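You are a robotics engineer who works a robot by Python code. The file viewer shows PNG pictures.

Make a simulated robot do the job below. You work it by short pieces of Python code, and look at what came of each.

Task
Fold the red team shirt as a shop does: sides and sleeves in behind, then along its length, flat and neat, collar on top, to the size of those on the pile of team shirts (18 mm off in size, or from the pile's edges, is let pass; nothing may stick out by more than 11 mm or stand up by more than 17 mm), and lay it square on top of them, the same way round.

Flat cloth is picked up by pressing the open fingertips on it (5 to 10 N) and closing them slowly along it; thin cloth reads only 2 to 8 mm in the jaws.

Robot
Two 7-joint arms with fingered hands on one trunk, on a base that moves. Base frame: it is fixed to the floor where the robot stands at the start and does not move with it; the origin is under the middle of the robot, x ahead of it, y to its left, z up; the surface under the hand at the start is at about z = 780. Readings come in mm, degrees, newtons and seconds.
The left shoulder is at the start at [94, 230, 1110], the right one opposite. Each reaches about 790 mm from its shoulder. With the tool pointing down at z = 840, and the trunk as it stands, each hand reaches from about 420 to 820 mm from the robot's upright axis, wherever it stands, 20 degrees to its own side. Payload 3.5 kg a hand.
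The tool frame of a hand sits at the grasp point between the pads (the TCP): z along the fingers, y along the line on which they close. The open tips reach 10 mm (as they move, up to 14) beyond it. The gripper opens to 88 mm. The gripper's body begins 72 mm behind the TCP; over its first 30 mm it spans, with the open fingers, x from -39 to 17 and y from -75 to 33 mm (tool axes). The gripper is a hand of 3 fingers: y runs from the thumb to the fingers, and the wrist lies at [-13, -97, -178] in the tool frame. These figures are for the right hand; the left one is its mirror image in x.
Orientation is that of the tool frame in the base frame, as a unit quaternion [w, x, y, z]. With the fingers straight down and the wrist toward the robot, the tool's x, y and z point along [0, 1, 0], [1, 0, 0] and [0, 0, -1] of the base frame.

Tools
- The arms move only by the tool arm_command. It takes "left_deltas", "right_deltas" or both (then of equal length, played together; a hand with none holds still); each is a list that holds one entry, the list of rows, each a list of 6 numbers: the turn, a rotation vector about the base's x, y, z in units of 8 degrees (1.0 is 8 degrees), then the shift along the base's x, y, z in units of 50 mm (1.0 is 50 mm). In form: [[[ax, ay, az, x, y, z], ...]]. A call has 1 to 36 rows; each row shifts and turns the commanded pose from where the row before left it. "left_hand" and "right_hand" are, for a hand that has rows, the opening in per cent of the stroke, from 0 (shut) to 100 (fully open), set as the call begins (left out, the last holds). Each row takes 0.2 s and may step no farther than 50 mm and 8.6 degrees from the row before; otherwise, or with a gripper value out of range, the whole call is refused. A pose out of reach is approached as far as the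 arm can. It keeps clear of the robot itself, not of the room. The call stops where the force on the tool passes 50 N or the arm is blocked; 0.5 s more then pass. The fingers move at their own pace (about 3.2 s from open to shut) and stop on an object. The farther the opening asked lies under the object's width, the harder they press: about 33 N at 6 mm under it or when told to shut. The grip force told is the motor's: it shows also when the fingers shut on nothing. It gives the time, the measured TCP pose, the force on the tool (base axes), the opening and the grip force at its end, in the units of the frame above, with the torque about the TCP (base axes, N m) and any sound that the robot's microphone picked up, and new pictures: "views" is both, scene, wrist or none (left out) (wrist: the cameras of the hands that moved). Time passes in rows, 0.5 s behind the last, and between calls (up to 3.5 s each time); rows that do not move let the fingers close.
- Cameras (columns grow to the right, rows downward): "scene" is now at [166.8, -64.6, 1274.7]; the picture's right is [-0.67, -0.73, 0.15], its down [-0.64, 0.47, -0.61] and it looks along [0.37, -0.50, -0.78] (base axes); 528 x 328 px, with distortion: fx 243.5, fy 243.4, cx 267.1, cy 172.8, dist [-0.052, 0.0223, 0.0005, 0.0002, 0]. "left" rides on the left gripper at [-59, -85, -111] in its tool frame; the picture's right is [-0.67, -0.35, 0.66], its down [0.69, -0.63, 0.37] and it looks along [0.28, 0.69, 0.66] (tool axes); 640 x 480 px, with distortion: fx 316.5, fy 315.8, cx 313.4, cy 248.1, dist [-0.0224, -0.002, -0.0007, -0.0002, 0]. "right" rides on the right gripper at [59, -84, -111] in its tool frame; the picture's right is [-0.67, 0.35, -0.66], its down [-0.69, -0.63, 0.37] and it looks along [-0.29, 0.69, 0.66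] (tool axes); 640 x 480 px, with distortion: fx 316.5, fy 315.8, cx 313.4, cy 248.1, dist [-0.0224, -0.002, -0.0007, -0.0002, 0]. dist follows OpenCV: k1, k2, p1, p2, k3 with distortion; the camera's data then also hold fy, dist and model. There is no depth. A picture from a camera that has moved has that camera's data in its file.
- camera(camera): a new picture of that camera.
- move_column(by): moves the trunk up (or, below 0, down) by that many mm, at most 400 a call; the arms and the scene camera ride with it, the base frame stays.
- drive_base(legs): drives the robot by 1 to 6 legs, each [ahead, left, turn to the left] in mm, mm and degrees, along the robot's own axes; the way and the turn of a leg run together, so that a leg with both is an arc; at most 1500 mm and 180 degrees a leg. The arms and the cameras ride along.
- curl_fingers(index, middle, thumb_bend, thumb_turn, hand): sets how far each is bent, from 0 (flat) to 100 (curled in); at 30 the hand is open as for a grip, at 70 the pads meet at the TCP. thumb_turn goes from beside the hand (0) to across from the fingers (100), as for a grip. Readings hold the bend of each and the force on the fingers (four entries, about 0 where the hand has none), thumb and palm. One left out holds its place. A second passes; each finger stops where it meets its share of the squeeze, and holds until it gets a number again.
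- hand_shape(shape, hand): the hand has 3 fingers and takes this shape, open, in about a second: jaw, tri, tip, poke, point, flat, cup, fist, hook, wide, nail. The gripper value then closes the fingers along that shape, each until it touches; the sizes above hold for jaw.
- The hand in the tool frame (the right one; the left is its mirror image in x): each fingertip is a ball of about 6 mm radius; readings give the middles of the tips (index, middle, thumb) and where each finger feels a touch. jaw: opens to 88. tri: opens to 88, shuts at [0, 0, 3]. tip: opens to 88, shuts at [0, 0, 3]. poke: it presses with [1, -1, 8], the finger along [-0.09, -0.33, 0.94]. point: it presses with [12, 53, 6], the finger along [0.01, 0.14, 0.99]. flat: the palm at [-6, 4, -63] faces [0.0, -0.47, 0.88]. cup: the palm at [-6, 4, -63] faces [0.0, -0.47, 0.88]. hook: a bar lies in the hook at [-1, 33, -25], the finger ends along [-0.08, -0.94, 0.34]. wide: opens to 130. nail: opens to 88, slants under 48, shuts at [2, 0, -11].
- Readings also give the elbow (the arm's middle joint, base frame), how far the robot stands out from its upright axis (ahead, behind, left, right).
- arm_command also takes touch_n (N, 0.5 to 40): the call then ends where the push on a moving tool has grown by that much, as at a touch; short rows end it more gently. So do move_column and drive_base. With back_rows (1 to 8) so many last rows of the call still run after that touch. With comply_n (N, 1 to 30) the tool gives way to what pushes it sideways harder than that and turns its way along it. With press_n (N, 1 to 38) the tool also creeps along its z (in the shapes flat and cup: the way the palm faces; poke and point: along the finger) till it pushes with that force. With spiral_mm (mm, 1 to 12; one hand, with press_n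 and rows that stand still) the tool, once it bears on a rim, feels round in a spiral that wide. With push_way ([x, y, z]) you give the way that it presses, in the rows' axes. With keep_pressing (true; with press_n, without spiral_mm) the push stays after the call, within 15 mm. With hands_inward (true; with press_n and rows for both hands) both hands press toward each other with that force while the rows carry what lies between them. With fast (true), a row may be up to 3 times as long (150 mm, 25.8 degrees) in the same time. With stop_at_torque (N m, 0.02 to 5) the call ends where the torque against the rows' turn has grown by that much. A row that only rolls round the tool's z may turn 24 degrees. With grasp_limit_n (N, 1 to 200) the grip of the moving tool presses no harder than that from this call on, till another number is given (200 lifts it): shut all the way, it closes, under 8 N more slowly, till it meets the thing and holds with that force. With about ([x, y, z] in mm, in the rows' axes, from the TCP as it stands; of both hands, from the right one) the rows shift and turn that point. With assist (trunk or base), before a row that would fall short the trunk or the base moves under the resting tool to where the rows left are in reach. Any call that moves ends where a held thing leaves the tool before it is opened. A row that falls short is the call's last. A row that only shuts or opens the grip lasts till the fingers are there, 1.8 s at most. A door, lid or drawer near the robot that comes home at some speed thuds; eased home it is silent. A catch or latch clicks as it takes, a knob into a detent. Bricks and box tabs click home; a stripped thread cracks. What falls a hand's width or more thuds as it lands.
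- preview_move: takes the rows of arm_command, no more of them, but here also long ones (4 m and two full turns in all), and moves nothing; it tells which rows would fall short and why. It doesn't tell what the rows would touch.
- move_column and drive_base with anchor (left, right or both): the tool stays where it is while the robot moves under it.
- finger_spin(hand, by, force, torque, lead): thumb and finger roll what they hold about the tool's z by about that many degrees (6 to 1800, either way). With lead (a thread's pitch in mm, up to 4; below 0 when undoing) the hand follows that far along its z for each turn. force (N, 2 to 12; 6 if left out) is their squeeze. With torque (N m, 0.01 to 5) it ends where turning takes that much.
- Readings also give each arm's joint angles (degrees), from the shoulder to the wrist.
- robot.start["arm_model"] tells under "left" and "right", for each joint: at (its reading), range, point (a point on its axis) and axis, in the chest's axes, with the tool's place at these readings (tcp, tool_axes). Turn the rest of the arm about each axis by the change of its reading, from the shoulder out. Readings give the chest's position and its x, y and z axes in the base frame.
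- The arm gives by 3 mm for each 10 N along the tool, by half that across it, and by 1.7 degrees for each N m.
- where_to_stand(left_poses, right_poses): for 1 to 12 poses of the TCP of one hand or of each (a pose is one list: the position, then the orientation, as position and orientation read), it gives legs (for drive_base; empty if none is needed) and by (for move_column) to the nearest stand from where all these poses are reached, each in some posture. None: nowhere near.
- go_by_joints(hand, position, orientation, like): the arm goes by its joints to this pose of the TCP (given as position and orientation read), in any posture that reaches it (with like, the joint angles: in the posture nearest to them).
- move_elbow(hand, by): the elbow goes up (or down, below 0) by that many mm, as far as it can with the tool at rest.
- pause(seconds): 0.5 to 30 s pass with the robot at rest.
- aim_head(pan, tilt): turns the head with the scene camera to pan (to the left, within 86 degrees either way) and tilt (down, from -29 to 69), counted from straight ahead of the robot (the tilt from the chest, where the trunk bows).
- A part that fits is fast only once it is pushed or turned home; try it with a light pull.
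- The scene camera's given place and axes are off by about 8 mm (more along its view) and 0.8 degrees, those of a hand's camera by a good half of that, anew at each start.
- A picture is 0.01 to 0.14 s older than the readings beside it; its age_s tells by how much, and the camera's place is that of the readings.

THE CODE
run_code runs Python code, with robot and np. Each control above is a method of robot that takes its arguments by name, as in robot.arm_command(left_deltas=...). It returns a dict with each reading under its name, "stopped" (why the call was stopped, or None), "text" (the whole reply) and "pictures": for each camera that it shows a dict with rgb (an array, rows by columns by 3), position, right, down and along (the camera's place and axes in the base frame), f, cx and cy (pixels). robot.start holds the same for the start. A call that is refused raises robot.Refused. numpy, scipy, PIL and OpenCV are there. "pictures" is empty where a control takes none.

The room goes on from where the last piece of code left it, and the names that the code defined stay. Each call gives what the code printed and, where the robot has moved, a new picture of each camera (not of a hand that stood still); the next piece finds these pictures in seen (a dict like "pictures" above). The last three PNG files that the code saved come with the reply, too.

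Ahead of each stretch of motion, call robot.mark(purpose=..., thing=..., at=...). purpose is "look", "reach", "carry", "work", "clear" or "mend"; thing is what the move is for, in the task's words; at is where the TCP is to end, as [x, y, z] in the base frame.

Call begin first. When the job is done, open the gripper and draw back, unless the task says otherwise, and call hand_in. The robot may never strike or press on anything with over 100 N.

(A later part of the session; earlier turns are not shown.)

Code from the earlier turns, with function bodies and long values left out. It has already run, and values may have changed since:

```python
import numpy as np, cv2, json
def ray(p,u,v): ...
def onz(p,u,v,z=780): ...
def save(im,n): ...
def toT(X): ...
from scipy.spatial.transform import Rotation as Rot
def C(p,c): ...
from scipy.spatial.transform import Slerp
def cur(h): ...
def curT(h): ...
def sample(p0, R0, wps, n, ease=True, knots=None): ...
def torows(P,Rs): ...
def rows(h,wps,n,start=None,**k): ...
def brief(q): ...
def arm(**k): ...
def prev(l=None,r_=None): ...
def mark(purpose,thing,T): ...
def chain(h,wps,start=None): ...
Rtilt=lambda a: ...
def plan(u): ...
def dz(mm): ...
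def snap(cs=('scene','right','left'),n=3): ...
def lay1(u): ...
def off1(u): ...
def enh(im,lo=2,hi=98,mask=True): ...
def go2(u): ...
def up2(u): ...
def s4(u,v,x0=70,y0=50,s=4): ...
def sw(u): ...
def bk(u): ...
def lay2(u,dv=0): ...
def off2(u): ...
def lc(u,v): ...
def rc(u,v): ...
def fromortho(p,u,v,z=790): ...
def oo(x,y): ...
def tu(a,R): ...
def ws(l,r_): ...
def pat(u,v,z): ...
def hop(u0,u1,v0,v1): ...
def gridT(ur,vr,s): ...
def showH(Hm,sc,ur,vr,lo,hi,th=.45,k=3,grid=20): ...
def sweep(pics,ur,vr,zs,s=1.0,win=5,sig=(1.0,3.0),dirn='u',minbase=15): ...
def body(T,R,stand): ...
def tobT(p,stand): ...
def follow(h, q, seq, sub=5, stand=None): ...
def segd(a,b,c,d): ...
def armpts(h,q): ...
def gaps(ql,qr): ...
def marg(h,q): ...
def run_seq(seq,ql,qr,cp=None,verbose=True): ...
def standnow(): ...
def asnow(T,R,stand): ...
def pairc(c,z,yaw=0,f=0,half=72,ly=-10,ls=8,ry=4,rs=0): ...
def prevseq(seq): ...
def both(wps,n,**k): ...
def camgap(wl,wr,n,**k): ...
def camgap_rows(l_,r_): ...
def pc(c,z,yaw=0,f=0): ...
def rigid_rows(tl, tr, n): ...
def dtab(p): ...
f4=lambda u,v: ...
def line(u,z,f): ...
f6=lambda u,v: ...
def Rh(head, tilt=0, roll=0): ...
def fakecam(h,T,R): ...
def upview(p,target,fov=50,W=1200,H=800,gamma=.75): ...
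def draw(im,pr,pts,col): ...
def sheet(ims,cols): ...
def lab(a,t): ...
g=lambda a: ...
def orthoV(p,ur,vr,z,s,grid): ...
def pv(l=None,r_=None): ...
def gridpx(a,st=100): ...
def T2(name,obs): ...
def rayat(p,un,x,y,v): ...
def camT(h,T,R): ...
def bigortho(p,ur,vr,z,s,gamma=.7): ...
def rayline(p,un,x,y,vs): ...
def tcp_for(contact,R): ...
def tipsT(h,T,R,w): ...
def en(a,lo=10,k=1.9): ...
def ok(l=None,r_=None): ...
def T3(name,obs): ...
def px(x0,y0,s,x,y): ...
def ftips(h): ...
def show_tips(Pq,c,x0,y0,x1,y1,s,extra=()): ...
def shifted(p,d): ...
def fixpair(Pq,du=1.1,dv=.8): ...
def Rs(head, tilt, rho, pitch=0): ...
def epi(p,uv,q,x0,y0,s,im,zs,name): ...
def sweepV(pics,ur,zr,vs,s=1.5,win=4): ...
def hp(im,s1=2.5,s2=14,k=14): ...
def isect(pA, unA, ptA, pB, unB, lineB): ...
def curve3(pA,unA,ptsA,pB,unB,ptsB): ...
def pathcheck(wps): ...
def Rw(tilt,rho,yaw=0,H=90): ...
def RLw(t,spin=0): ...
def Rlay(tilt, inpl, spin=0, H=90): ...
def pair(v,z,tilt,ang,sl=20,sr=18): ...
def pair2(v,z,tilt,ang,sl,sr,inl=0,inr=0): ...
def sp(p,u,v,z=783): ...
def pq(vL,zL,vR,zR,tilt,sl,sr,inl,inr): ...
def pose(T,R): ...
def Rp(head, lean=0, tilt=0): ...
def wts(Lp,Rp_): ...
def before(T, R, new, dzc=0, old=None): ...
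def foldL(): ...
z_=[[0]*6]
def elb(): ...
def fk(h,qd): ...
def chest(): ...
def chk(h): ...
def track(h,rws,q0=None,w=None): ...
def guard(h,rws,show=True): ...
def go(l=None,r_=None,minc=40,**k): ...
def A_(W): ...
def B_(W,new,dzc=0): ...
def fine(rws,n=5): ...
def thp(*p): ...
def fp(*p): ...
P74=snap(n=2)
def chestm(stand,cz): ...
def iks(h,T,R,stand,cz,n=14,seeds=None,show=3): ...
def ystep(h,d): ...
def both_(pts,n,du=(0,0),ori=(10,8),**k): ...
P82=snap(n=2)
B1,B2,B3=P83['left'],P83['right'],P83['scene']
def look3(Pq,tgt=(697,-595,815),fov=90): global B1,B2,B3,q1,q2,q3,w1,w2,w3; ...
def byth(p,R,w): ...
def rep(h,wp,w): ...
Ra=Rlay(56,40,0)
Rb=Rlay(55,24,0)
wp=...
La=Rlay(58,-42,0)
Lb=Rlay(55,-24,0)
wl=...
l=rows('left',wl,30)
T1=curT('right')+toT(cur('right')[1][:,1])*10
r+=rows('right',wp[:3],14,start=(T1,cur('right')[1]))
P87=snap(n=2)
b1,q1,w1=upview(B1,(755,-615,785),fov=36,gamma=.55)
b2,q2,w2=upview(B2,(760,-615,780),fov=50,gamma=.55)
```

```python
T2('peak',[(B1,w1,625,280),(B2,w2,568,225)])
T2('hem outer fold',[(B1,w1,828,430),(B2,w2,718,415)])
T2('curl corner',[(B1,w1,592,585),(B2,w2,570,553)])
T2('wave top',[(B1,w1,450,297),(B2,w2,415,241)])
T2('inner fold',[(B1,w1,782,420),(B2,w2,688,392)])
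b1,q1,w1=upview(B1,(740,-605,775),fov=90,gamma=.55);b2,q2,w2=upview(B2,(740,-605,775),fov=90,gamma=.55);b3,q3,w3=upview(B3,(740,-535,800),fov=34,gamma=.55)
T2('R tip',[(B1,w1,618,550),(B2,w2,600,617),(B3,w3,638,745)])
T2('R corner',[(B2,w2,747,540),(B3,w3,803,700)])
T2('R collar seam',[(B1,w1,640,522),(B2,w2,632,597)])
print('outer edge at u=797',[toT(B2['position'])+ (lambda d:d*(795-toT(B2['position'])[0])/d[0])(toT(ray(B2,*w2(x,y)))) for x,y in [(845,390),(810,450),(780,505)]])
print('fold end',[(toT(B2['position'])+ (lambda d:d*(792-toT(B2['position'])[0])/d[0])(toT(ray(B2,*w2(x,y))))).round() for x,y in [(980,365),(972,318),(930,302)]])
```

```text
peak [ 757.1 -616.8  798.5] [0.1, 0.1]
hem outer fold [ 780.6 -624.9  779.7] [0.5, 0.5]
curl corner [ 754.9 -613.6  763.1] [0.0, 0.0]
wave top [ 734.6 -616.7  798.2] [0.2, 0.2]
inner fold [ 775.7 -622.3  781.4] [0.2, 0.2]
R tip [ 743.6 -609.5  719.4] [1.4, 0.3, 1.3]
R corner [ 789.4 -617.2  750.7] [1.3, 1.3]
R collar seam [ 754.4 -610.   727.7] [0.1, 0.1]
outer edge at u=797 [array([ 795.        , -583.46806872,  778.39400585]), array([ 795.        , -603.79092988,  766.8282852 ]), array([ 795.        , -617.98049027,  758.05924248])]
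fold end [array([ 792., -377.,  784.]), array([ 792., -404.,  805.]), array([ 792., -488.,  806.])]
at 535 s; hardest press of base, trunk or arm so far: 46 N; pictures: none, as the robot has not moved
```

```python
wp2=[byth((798,-596,749),Ra,70),byth((777,-595,750),Rlay(56,38,0),70),byth((774,-605,764),Rlay(55,31,0),70),byth((773,-616,780),Rlay(52,24,0),70)]
r=rows('right',wp2,14);q=go(None,r)
print([t.round() for t in ftips('right')])
P88=snap(n=2);look3(P88,(740,-605,785))
```

```text
right elbow clearance 763 end elbow [1115. -902.  870.] q [ 25.  44. -56. 120. -44. -57. 123.]
t 537.7 stopped None {"right joints allow a turn about the tool's z of": [80.0, -230.0], 'hardest press of base, trunk or arm so far': '46 N', 'stops so far': 1}
left T [ 622.3 -621.7  807.1] zT [ 0.31  0.71 -0.63] yT [0.07 0.64 0.76] F_T [0.1 0.1 0.4] w 0.0 g 33.2 ff [0.1, 0.0, 0.1, 0.1, 0.1, 0.0] q [ 32.  46. -69. 125. -34. -75. 121.]
right T [ 775.  -592.1  814.6] zT [-0.41  0.72 -0.56] yT [0.   0.61 0.79] F_T [-0.3  0.8  0.6] w 69.4 g 0.0 ff [0.0, 0.1, 0.0, 0.0, 0.1, 0.1] q [ 24.  44. -55. 120. -45. -56. 123.]
elbows L [ 271. -872.  884.] R [1114. -905.  866.]
[array([ 769., -565.,  846.]), array([ 783., -562.,  843.]), array([ 774., -617.,  781.])]
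at 538 s; hardest press of base, trunk or arm so far: 46 N; pictures: scene, right, a.png, b.png, c.png
```

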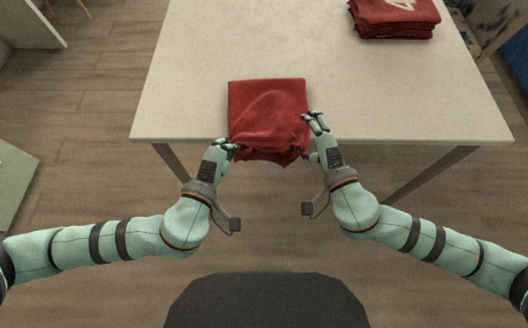

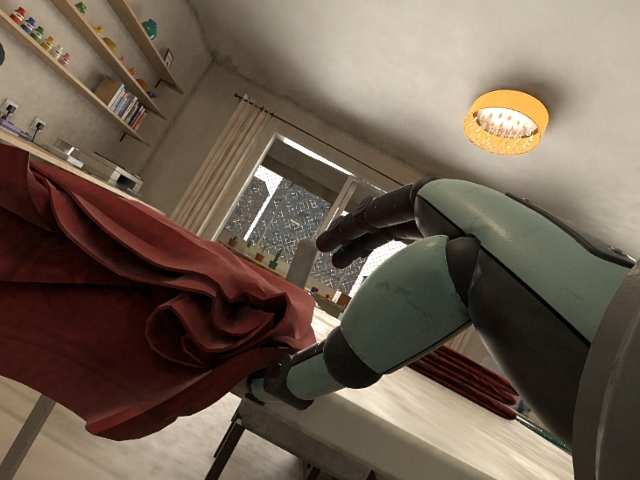

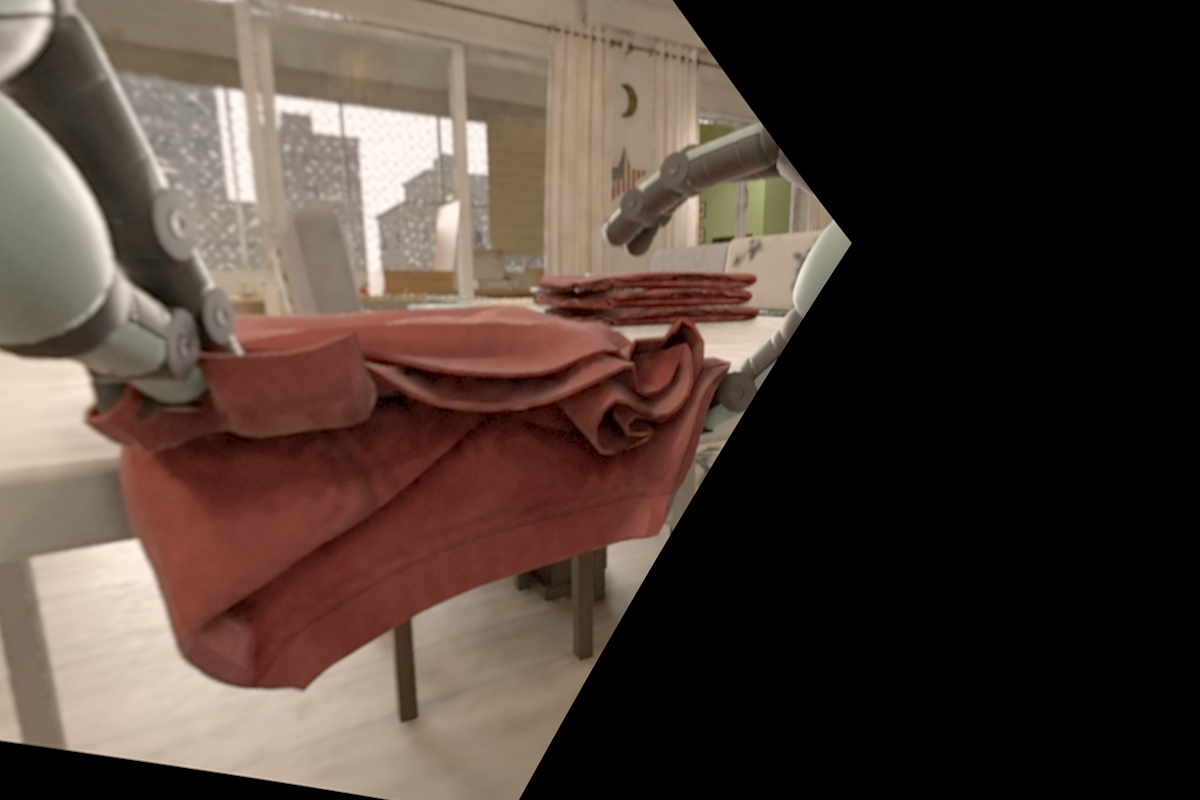

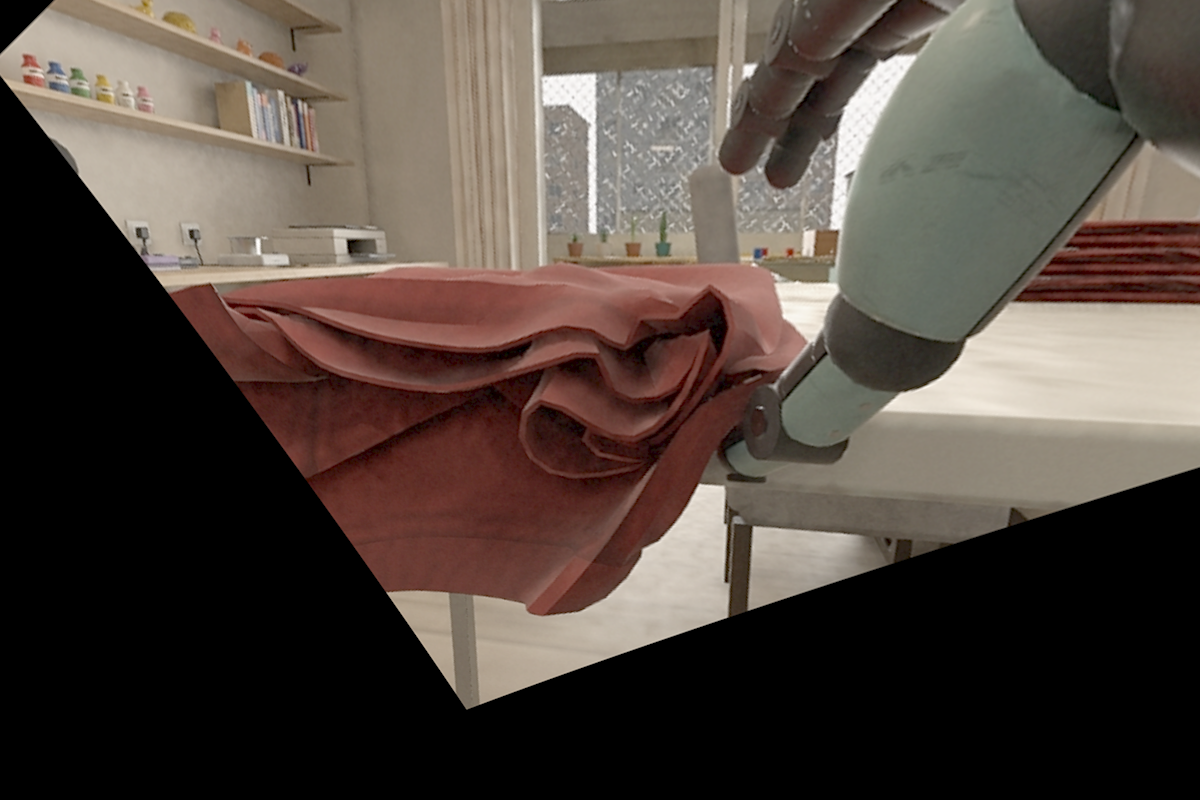

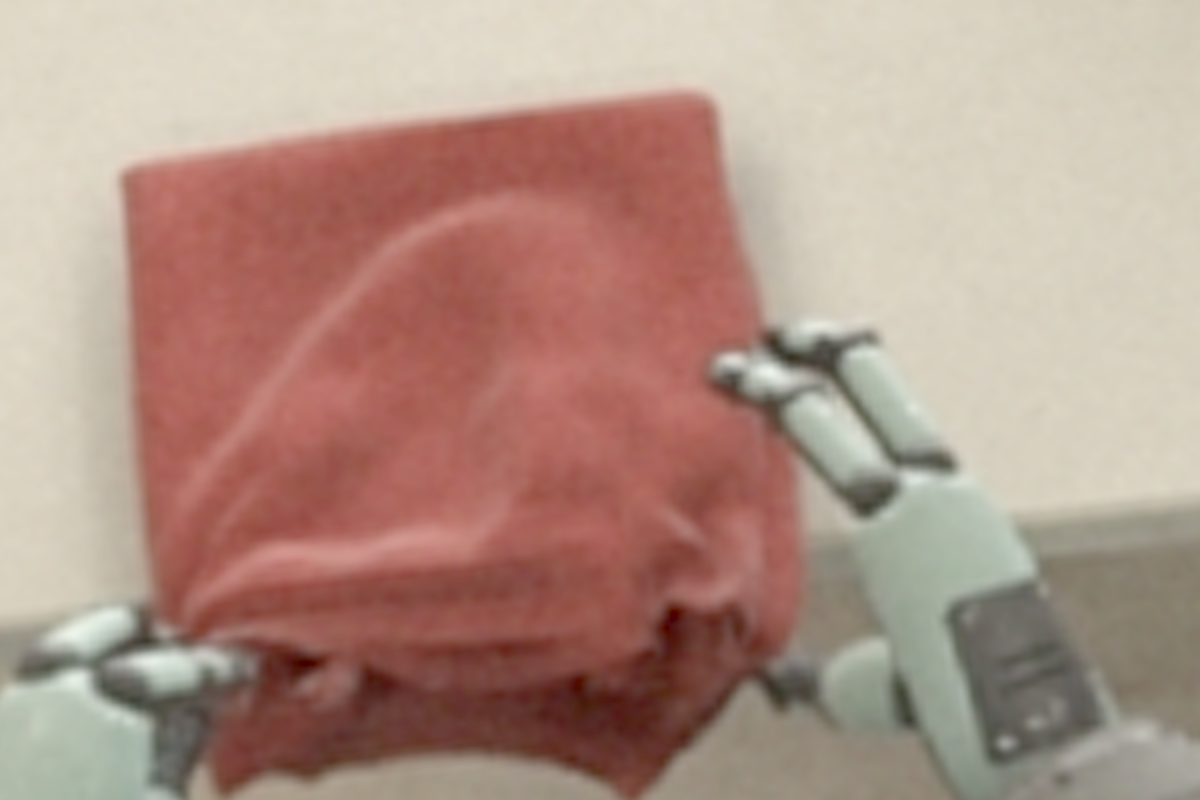

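```python
T2('hem peak',[(B1,w1,683,320),(B2,w2,711,287)])
T2('R tip',[(B1,w1,660,535),(B2,w2,535,612),(B3,w3,630,798)])
T2('sh corner',[(B1,w1,728,362),(B2,w2,765,378)])
b1,q1,w1=upview(B1,(760,-615,790),fov=36,gamma=.55)
b2,q2,w2=upview(B2,(765,-615,790),fov=50,gamma=.55)
b3,q3,w3=upview(B3,(765,-610,790),fov=14,gamma=.55)
for b,qq in((b1,q1),(b2,q2),(b3,q3)):
    cv2.circle(b,qq(ftips('right')[2]),5,(0,255,0),1)
save(b1,'a.png');save(b2,'b.png');save(b3,'c.png');print(toT(B1['position']),toT(B2['position']))
```

```text
hem peak [ 765.2 -618.   812.7] [0.2, 0.2]
R tip [ 735.6 -644.   751.9] [2.3, 0.9, 1.9]
sh corner [ 775.9 -629.6  797.8] [0.8, 0.8]
[ 636.39577064 -781.67248306  823.04887606] [ 766.40556189 -742.64271511  820.29861202]
at 538 s; hardest press of base, trunk or arm so far: 46 N; pictures: a.png, b.png, c.png
```

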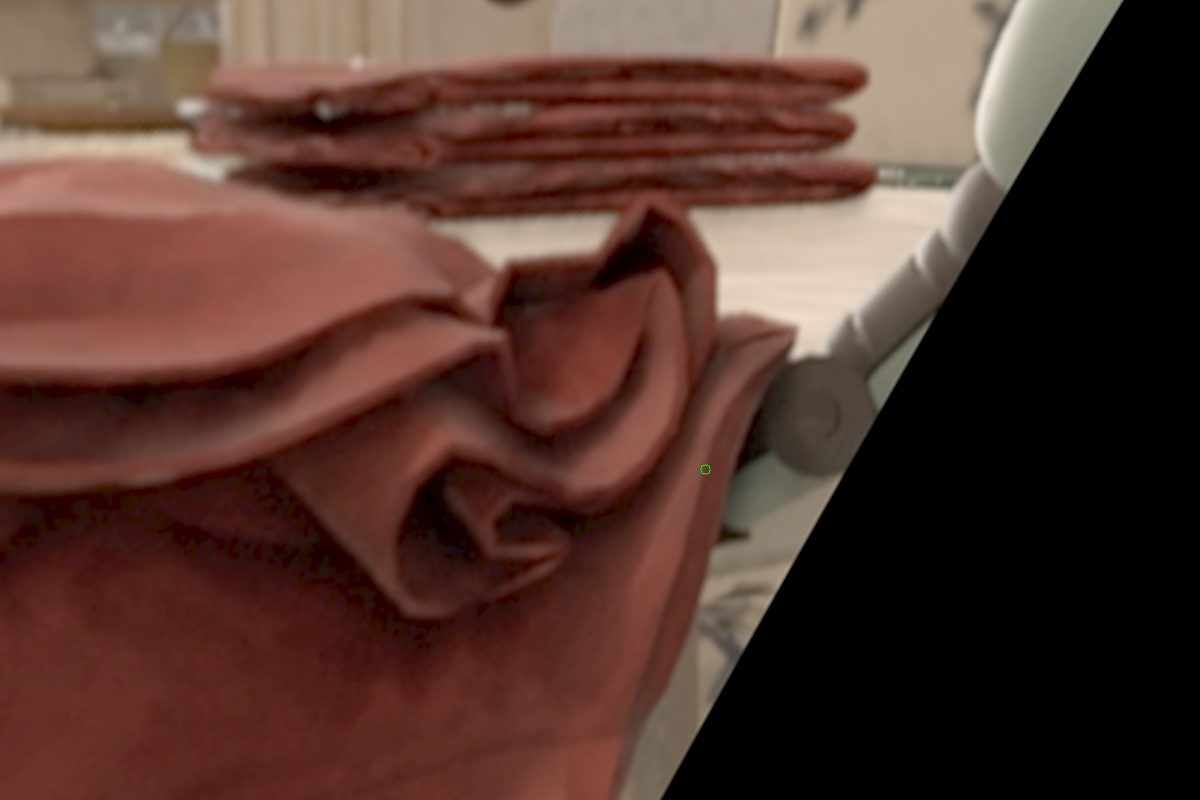

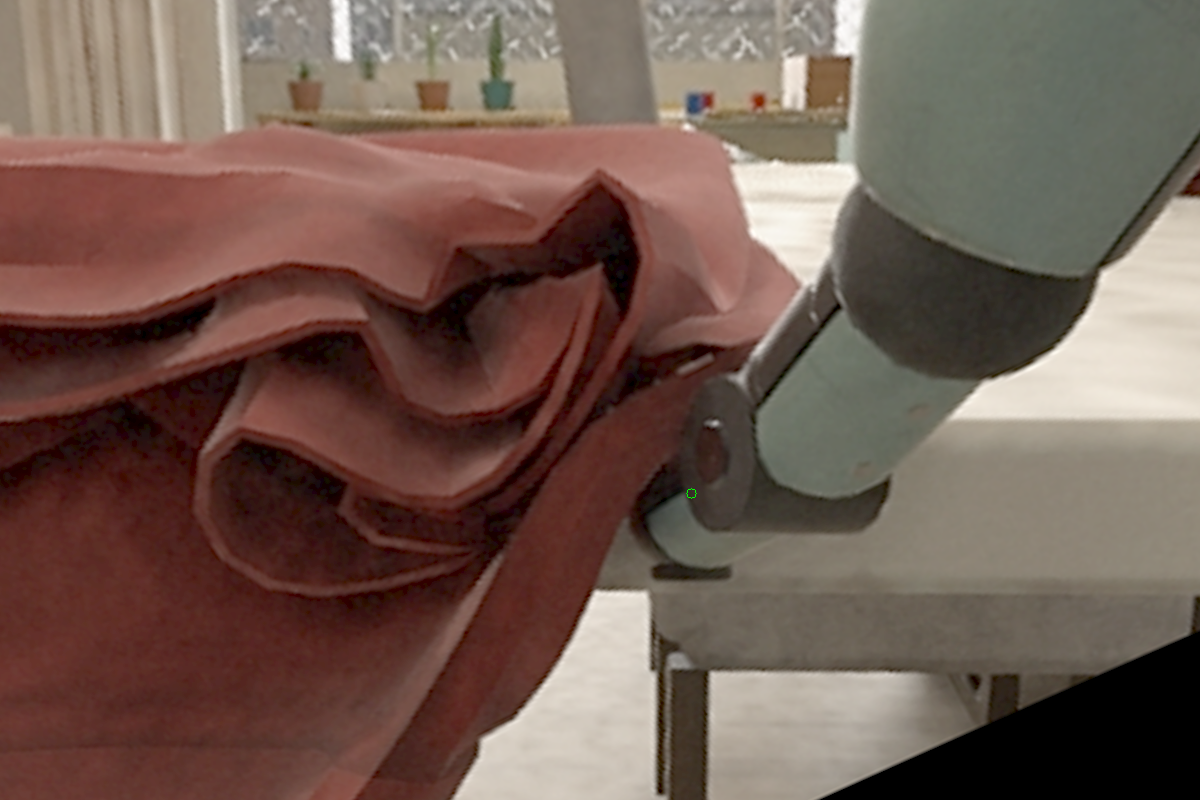

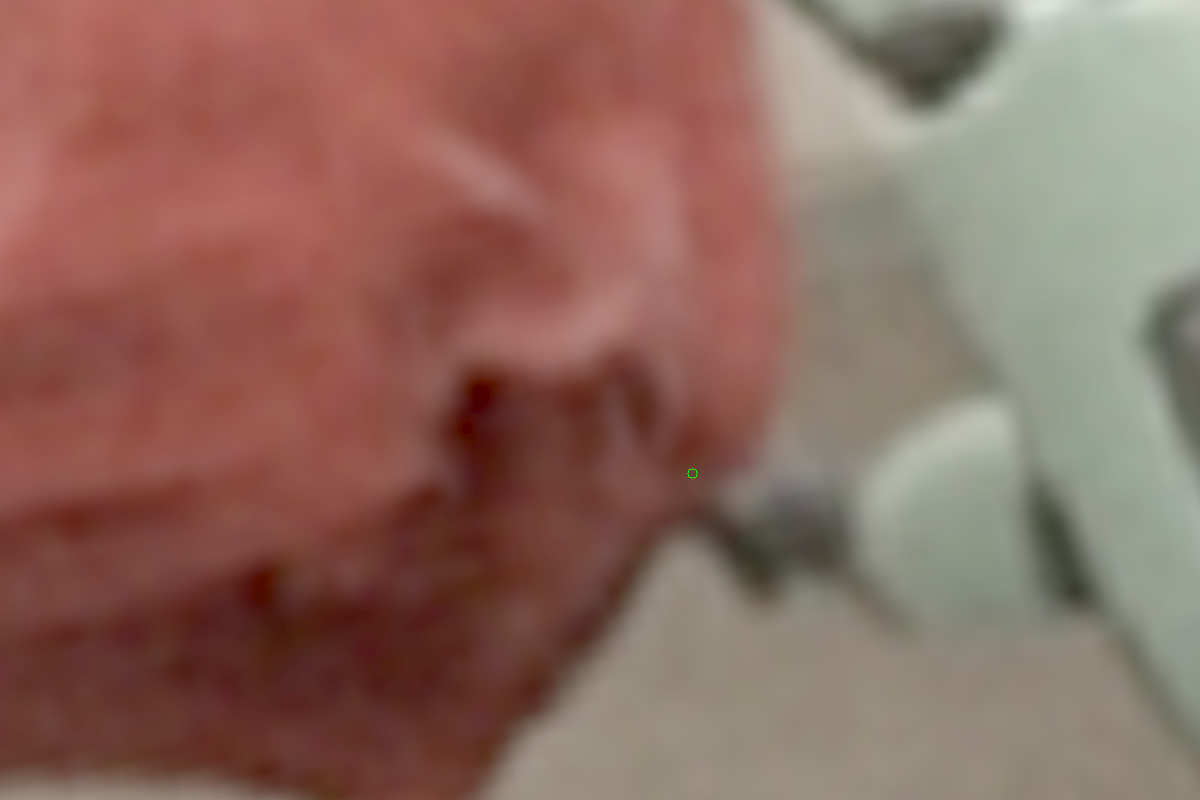

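```python
Rc=Rlay(52,20,6)
th0=ftips('right')[2];th1=np.array([768,-616,788.])
R0=cur('right')[1];sl=Slerp([0,1],Rot.from_matrix([R0,Rc]))
wps=[]
for i in range(1,16):
    t=min(1,i/8);w=max(0,69.4-5.5*i);wps.append(byth(th0+(th1-th0)*t,sl(t).as_matrix(),w))
r=chain('right',wps)
q=go(None,r,right_hand=0)
P89=snap(n=2);look3(P89,(740,-605,785))
```

```text
right elbow clearance 776 end elbow [1112. -911.  864.] q [ 23.  43. -59. 121. -45. -59. 116.]
t 541.3 stopped None {'left_mean force': [-0.01, 0.08, 0.37], 'right_mean force': [0.05, 0.02, 1.98], "right joints allow a turn about the tool's z of": [80.0, -160.0], 'hardest press of base, trunk or arm so far': '46 N', 'stops so far': 1}
left T [ 622.3 -621.8  807.1] zT [ 0.31  0.71 -0.63] yT [0.07 0.64 0.76] F_T [-0.1  0.1  0.4] w 0.0 g 33.2 ff [0.1, 0.1, 0.0, 0.0, 0.0, 0.0] q [ 32.  46. -69. 125. -34. -75. 121.]
right T [ 767.2 -613.8  795.8] zT [-0.34  0.72 -0.6 ] yT [-0.1   0.61  0.78] F_T [0.1 0.1 2.4] w 0.0 g 33.0 ff [0.1, 0.0, 0.0, 0.0, 0.0, 0.1] q [ 24.  43. -60. 121. -44. -60. 116.]
elbows L [ 271. -872.  883.] R [1112. -909.  863.]
at 542 s; hardest press of base, trunk or arm so far: 46 N; pictures: scene, right, a.png, b.png, c.png
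```

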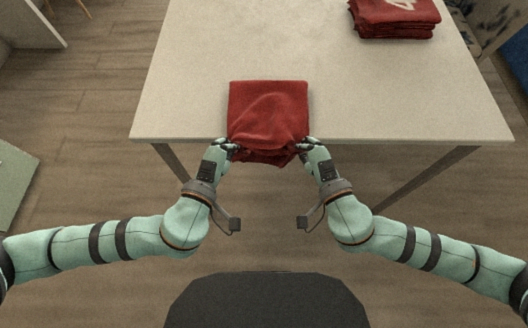

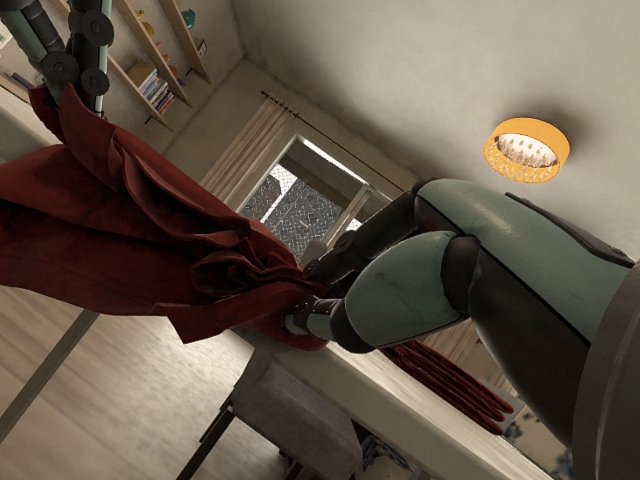

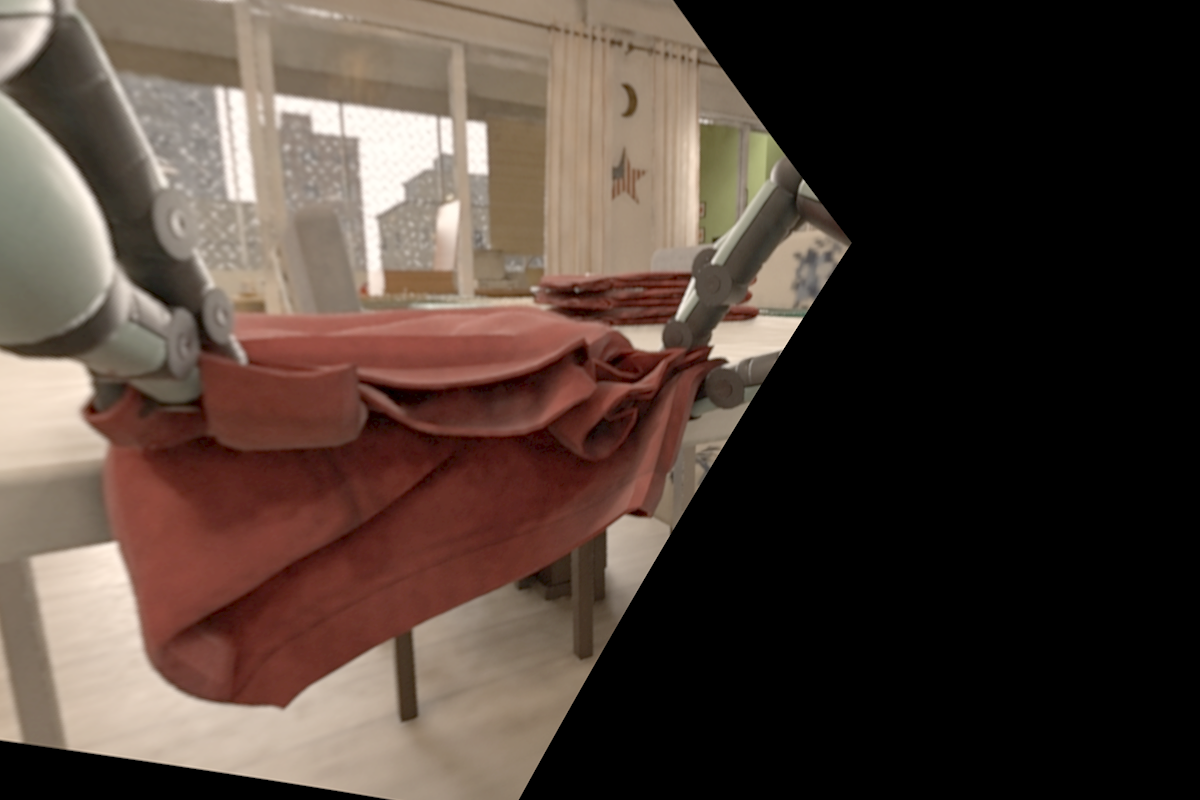

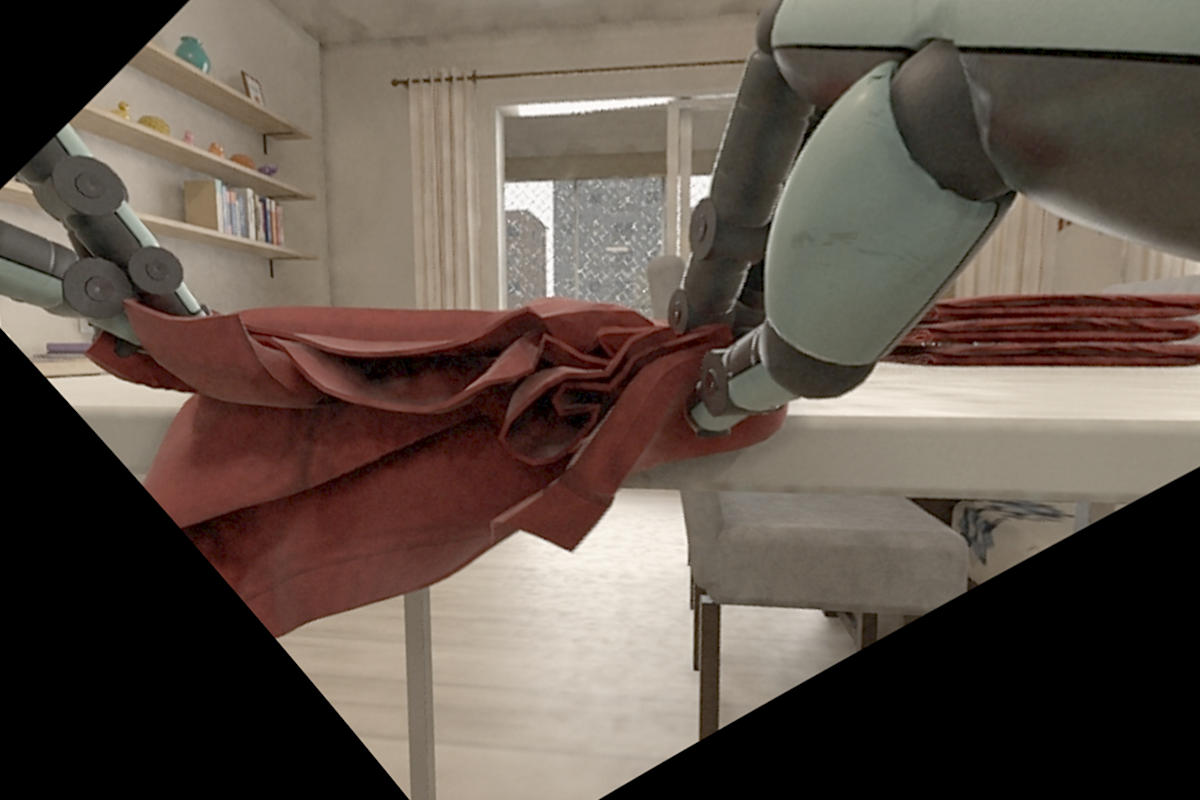

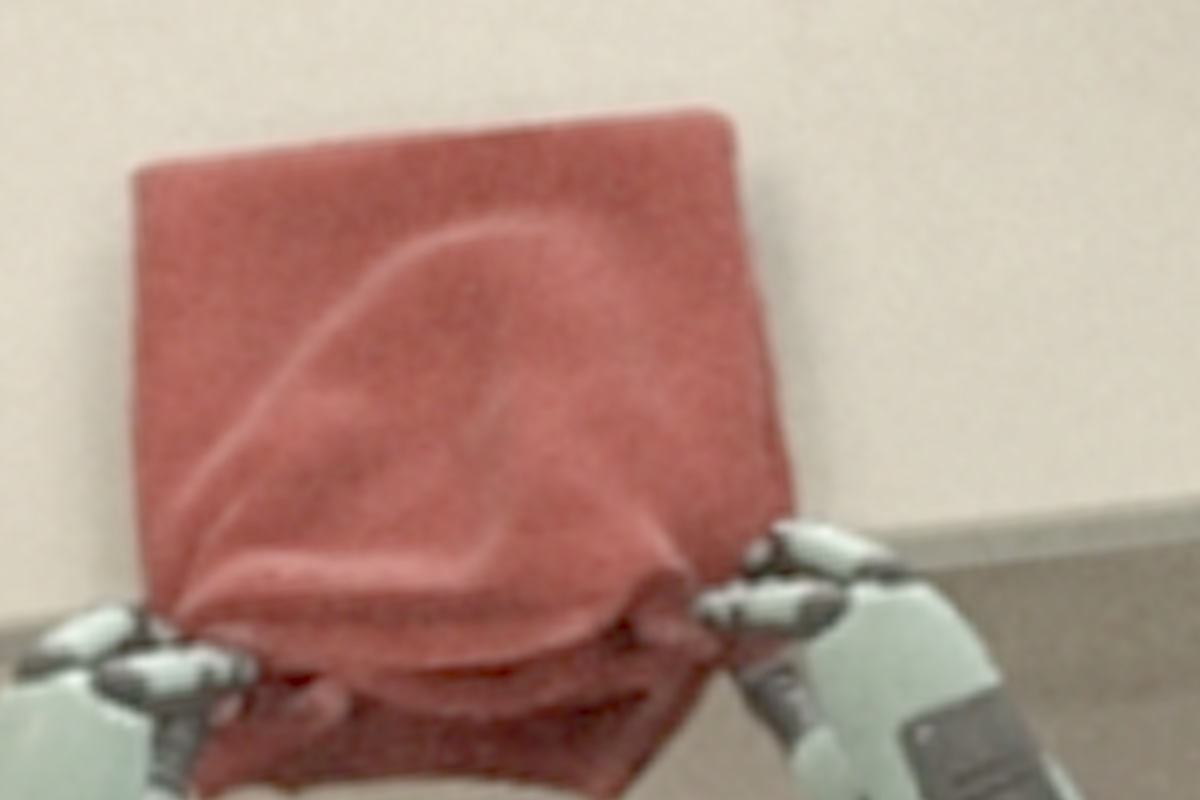

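```python
mark('work','open end of the folded red shirt',(783,-617,804))
r=rows('right',[(np.array([783,-617,804.]),Rlay(52,20,3))],4);q=go(None,r)
P90=snap(n=2);look3(P90,(690,-612,775))
```

```text
right elbow clearance 776 end elbow [1121. -920.  868.] q [ 22.  45. -58. 123. -45. -60. 118.]
t 543.8 stopped None {"right joints allow a turn about the tool's z of": [80.0, -160.0], 'hardest press of base, trunk or arm so far': '46 N', 'stops so far': 1}
left T [ 622.3 -621.8  807.1] zT [ 0.31  0.71 -0.63] yT [0.07 0.64 0.76] F_T [ 0.1 -0.2  0.1] w 0.0 g 32.8 ff [0.1, 0.0, 0.1, 0.0, 0.0, 0.0] q [ 32.  46. -69. 125. -34. -75. 121.]
right T [ 783.  -617.3  803.6] zT [-0.34  0.73 -0.6 ] yT [-0.06  0.62  0.79] F_T [-1.8 -0.4  0.4] w 0.0 g 32.8 ff [0.1, 0.0, 0.0, 0.0, 0.1, 0.0] q [ 22.  45. -57. 124. -45. -60. 118.]
elbows L [ 271. -872.  884.] R [1122. -920.  867.]
at 545 s; hardest press of base, trunk or arm so far: 46 N; pictures: scene, right, a.png, b.png, c.png
```

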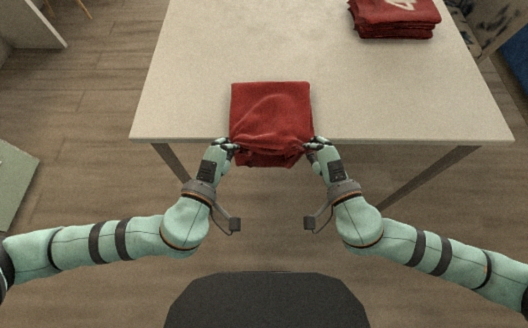

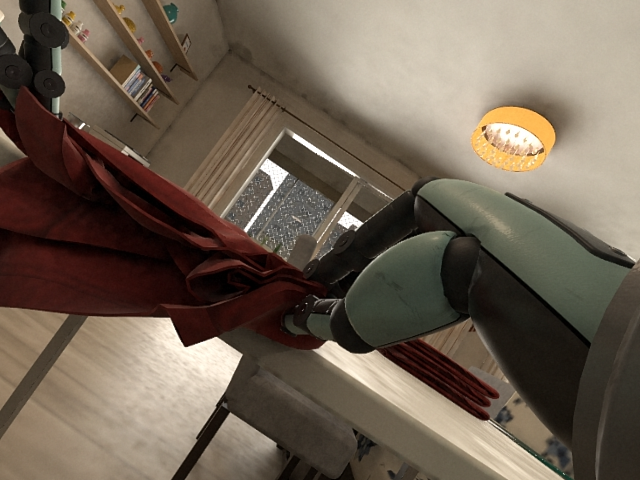

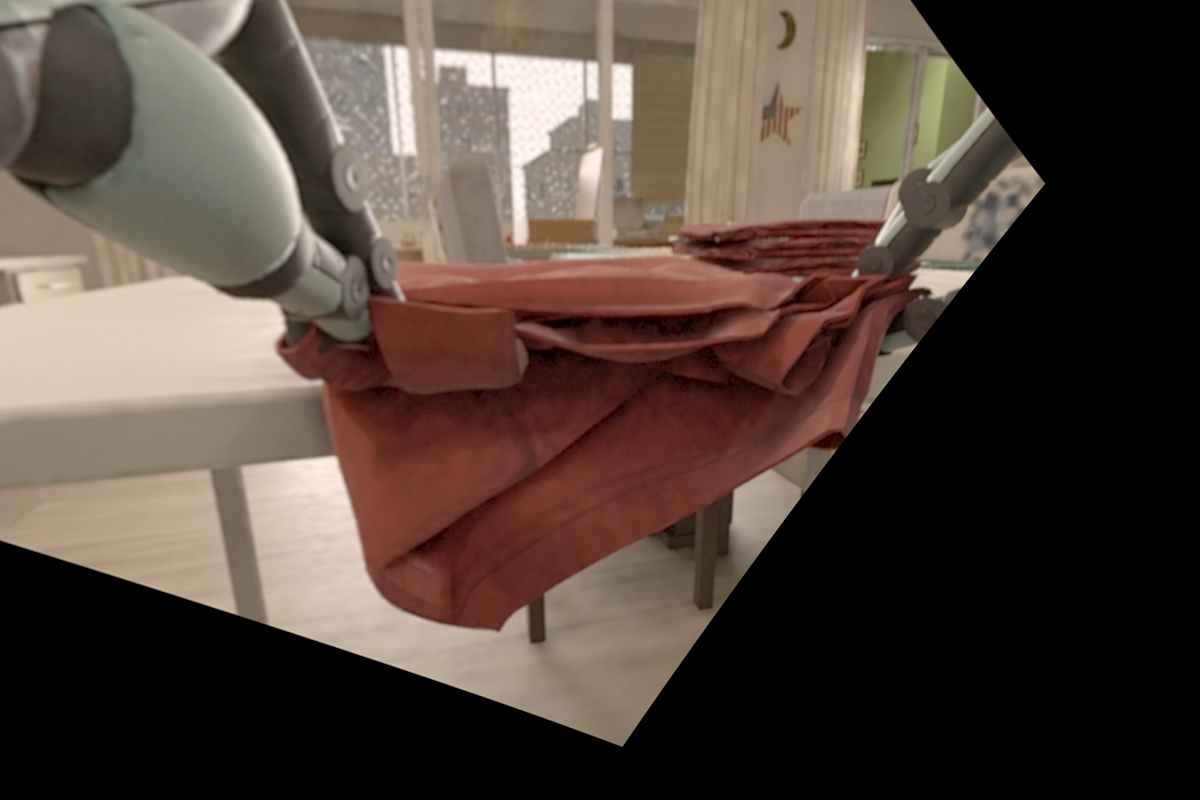

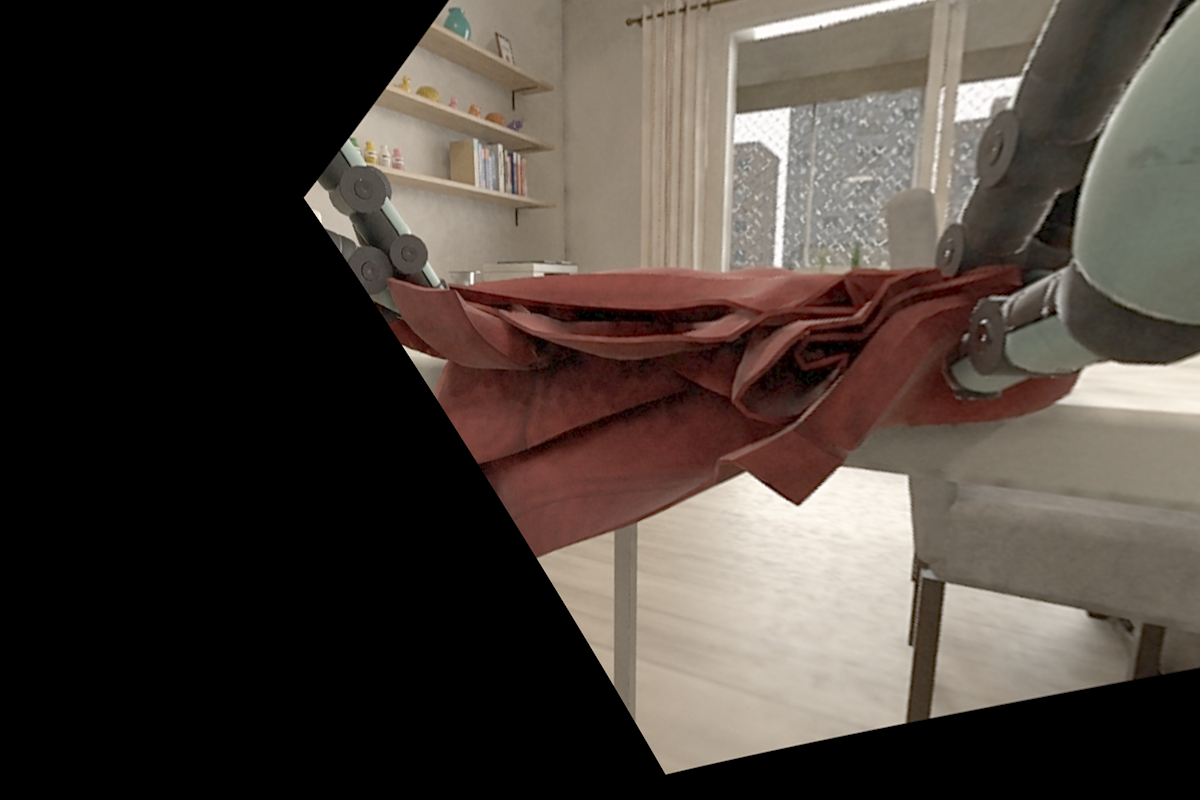

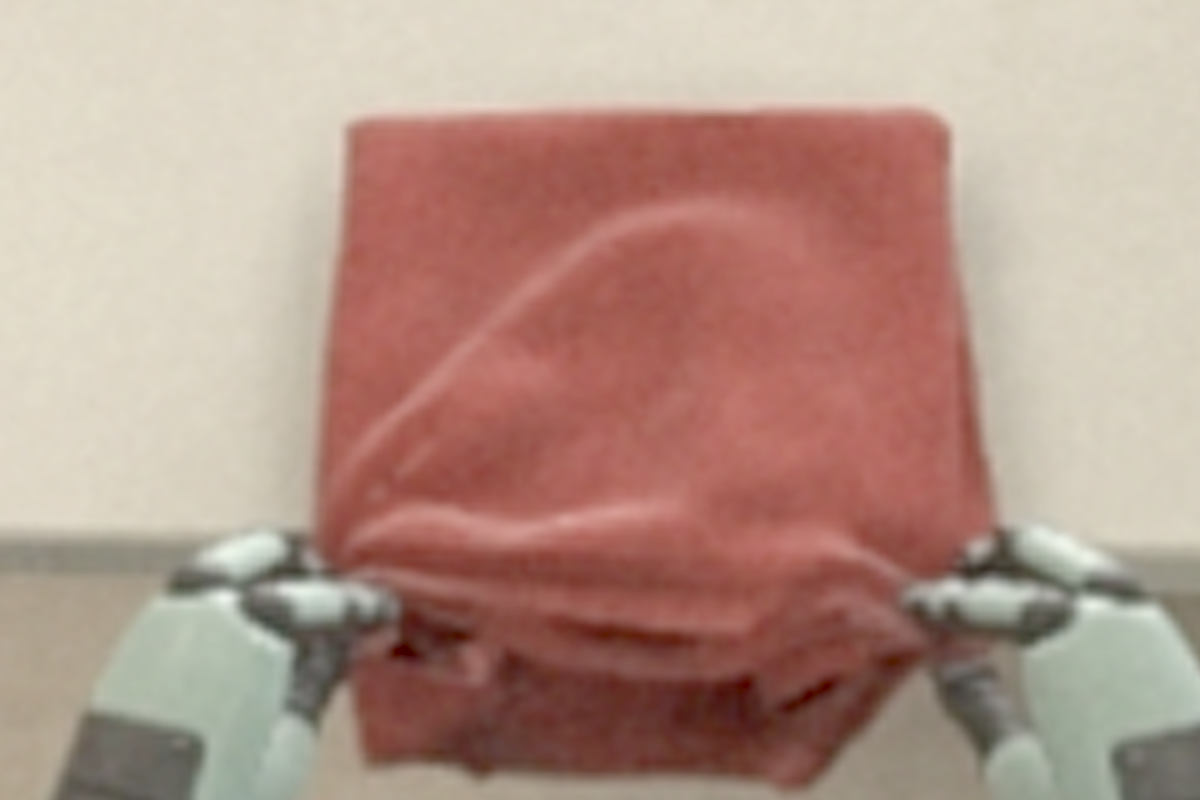

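```python
T2('L corner',[(B1,w1,370,572),(B3,w3,368,765)])
T2('L tip',[(B1,w1,498,630),(B3,w3,482,775)])
T2('R tip',[(B2,w2,798,505),(B3,w3,810,787)])
T2('R tip back',[(B1,w1,838,432),(B2,w2,722,462),(B3,w3,780,780)])
T2('L flap corner',[(B1,w1,513,311),(B2,w2,457,291)])
T2('cross',[(B1,w1,660,375),(B2,w2,700,385)])
T2('L armhole top',[(B1,w1,535,468),(B2,w2,527,448)])
for z in (795,):
    print(z,[toT(onz(B3,*w3(x,y),z=z)).round().tolist() for x,y in [(350,124),(500,116),(750,110),(942,113)]])
print('left edge',[toT(onz(B3,*w3(x,y),z=795)).round().tolist() for x,y in [(342,250),(325,400),(316,520)]])
print('right edge top',[toT(onz(B3,*w3(x,y),z=800)).round().tolist() for x,y in [(952,200),(960,350),(962,500)]])
print('right edge bottom',[toT(onz(B3,*w3(x,y),z=788)).round().tolist() for x,y in [(975,350),(998,520)]])
```

```text
L corner [ 622.1 -631.6  739.4] [0.9, 0.9]
L tip [ 654.5 -617.6  705.1] [0.4, 0.4]
R tip [ 751.8 -648.8  765.1] [2.1, 2.1]
R tip back [ 740.9 -654.4  774.2] [2.4, 1.2, 2.2]
L flap corner [ 659.9 -638.6  806.7] [0.4, 0.4]
cross [ 716.  -597.6  778.7] [0.7, 0.7]
L armhole top [ 667.8 -618.8  758.5] [0.5, 0.5]
795 [[605.0, -423.0, 795.0], [655.0, -419.0, 795.0], [739.0, -415.0, 795.0], [804.0, -415.0, 795.0]]
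left edge [[607.0, -480.0, 795.0], [608.0, -539.0, 795.0], [609.0, -582.0, 795.0]]
right edge top [[802.0, -460.0, 800.0], [799.0, -522.0, 800.0], [794.0, -576.0, 800.0]]
right edge bottom [[806.0, -512.0, 788.0], [806.0, -575.0, 788.0]]
at 545 s; hardest press of base, trunk or arm so far: 46 N; pictures: none, as the robot has not moved
```

```python
c1,k1,m1=upview(P74['left'],(990,-190,815),fov=30,gamma=.5)
c2,k2,m2=upview(P82['right'],(1030,-215,815),fov=26,gamma=.5)
c3,k3,m3=upview(P88['left'],(1050,-215,815),fov=22,gamma=.5)
for c,k in((c1,k1),(c2,k2),(c3,k3)):
    for u in (960,980,1000,1020,1040,1100,1200):
        cv2.circle(c,k((u,-227,779)),3,(0,255,255),-1);cv2.putText(c,str(u),k((u,-227,772)),0,.5,(0,90,255),1)
save(c1,'a.png');save(c2,'b.png');save(c3,'c.png')
```

```text
at 545 s; hardest press of base, trunk or arm so far: 46 N; pictures: a.png, b.png, c.png
```

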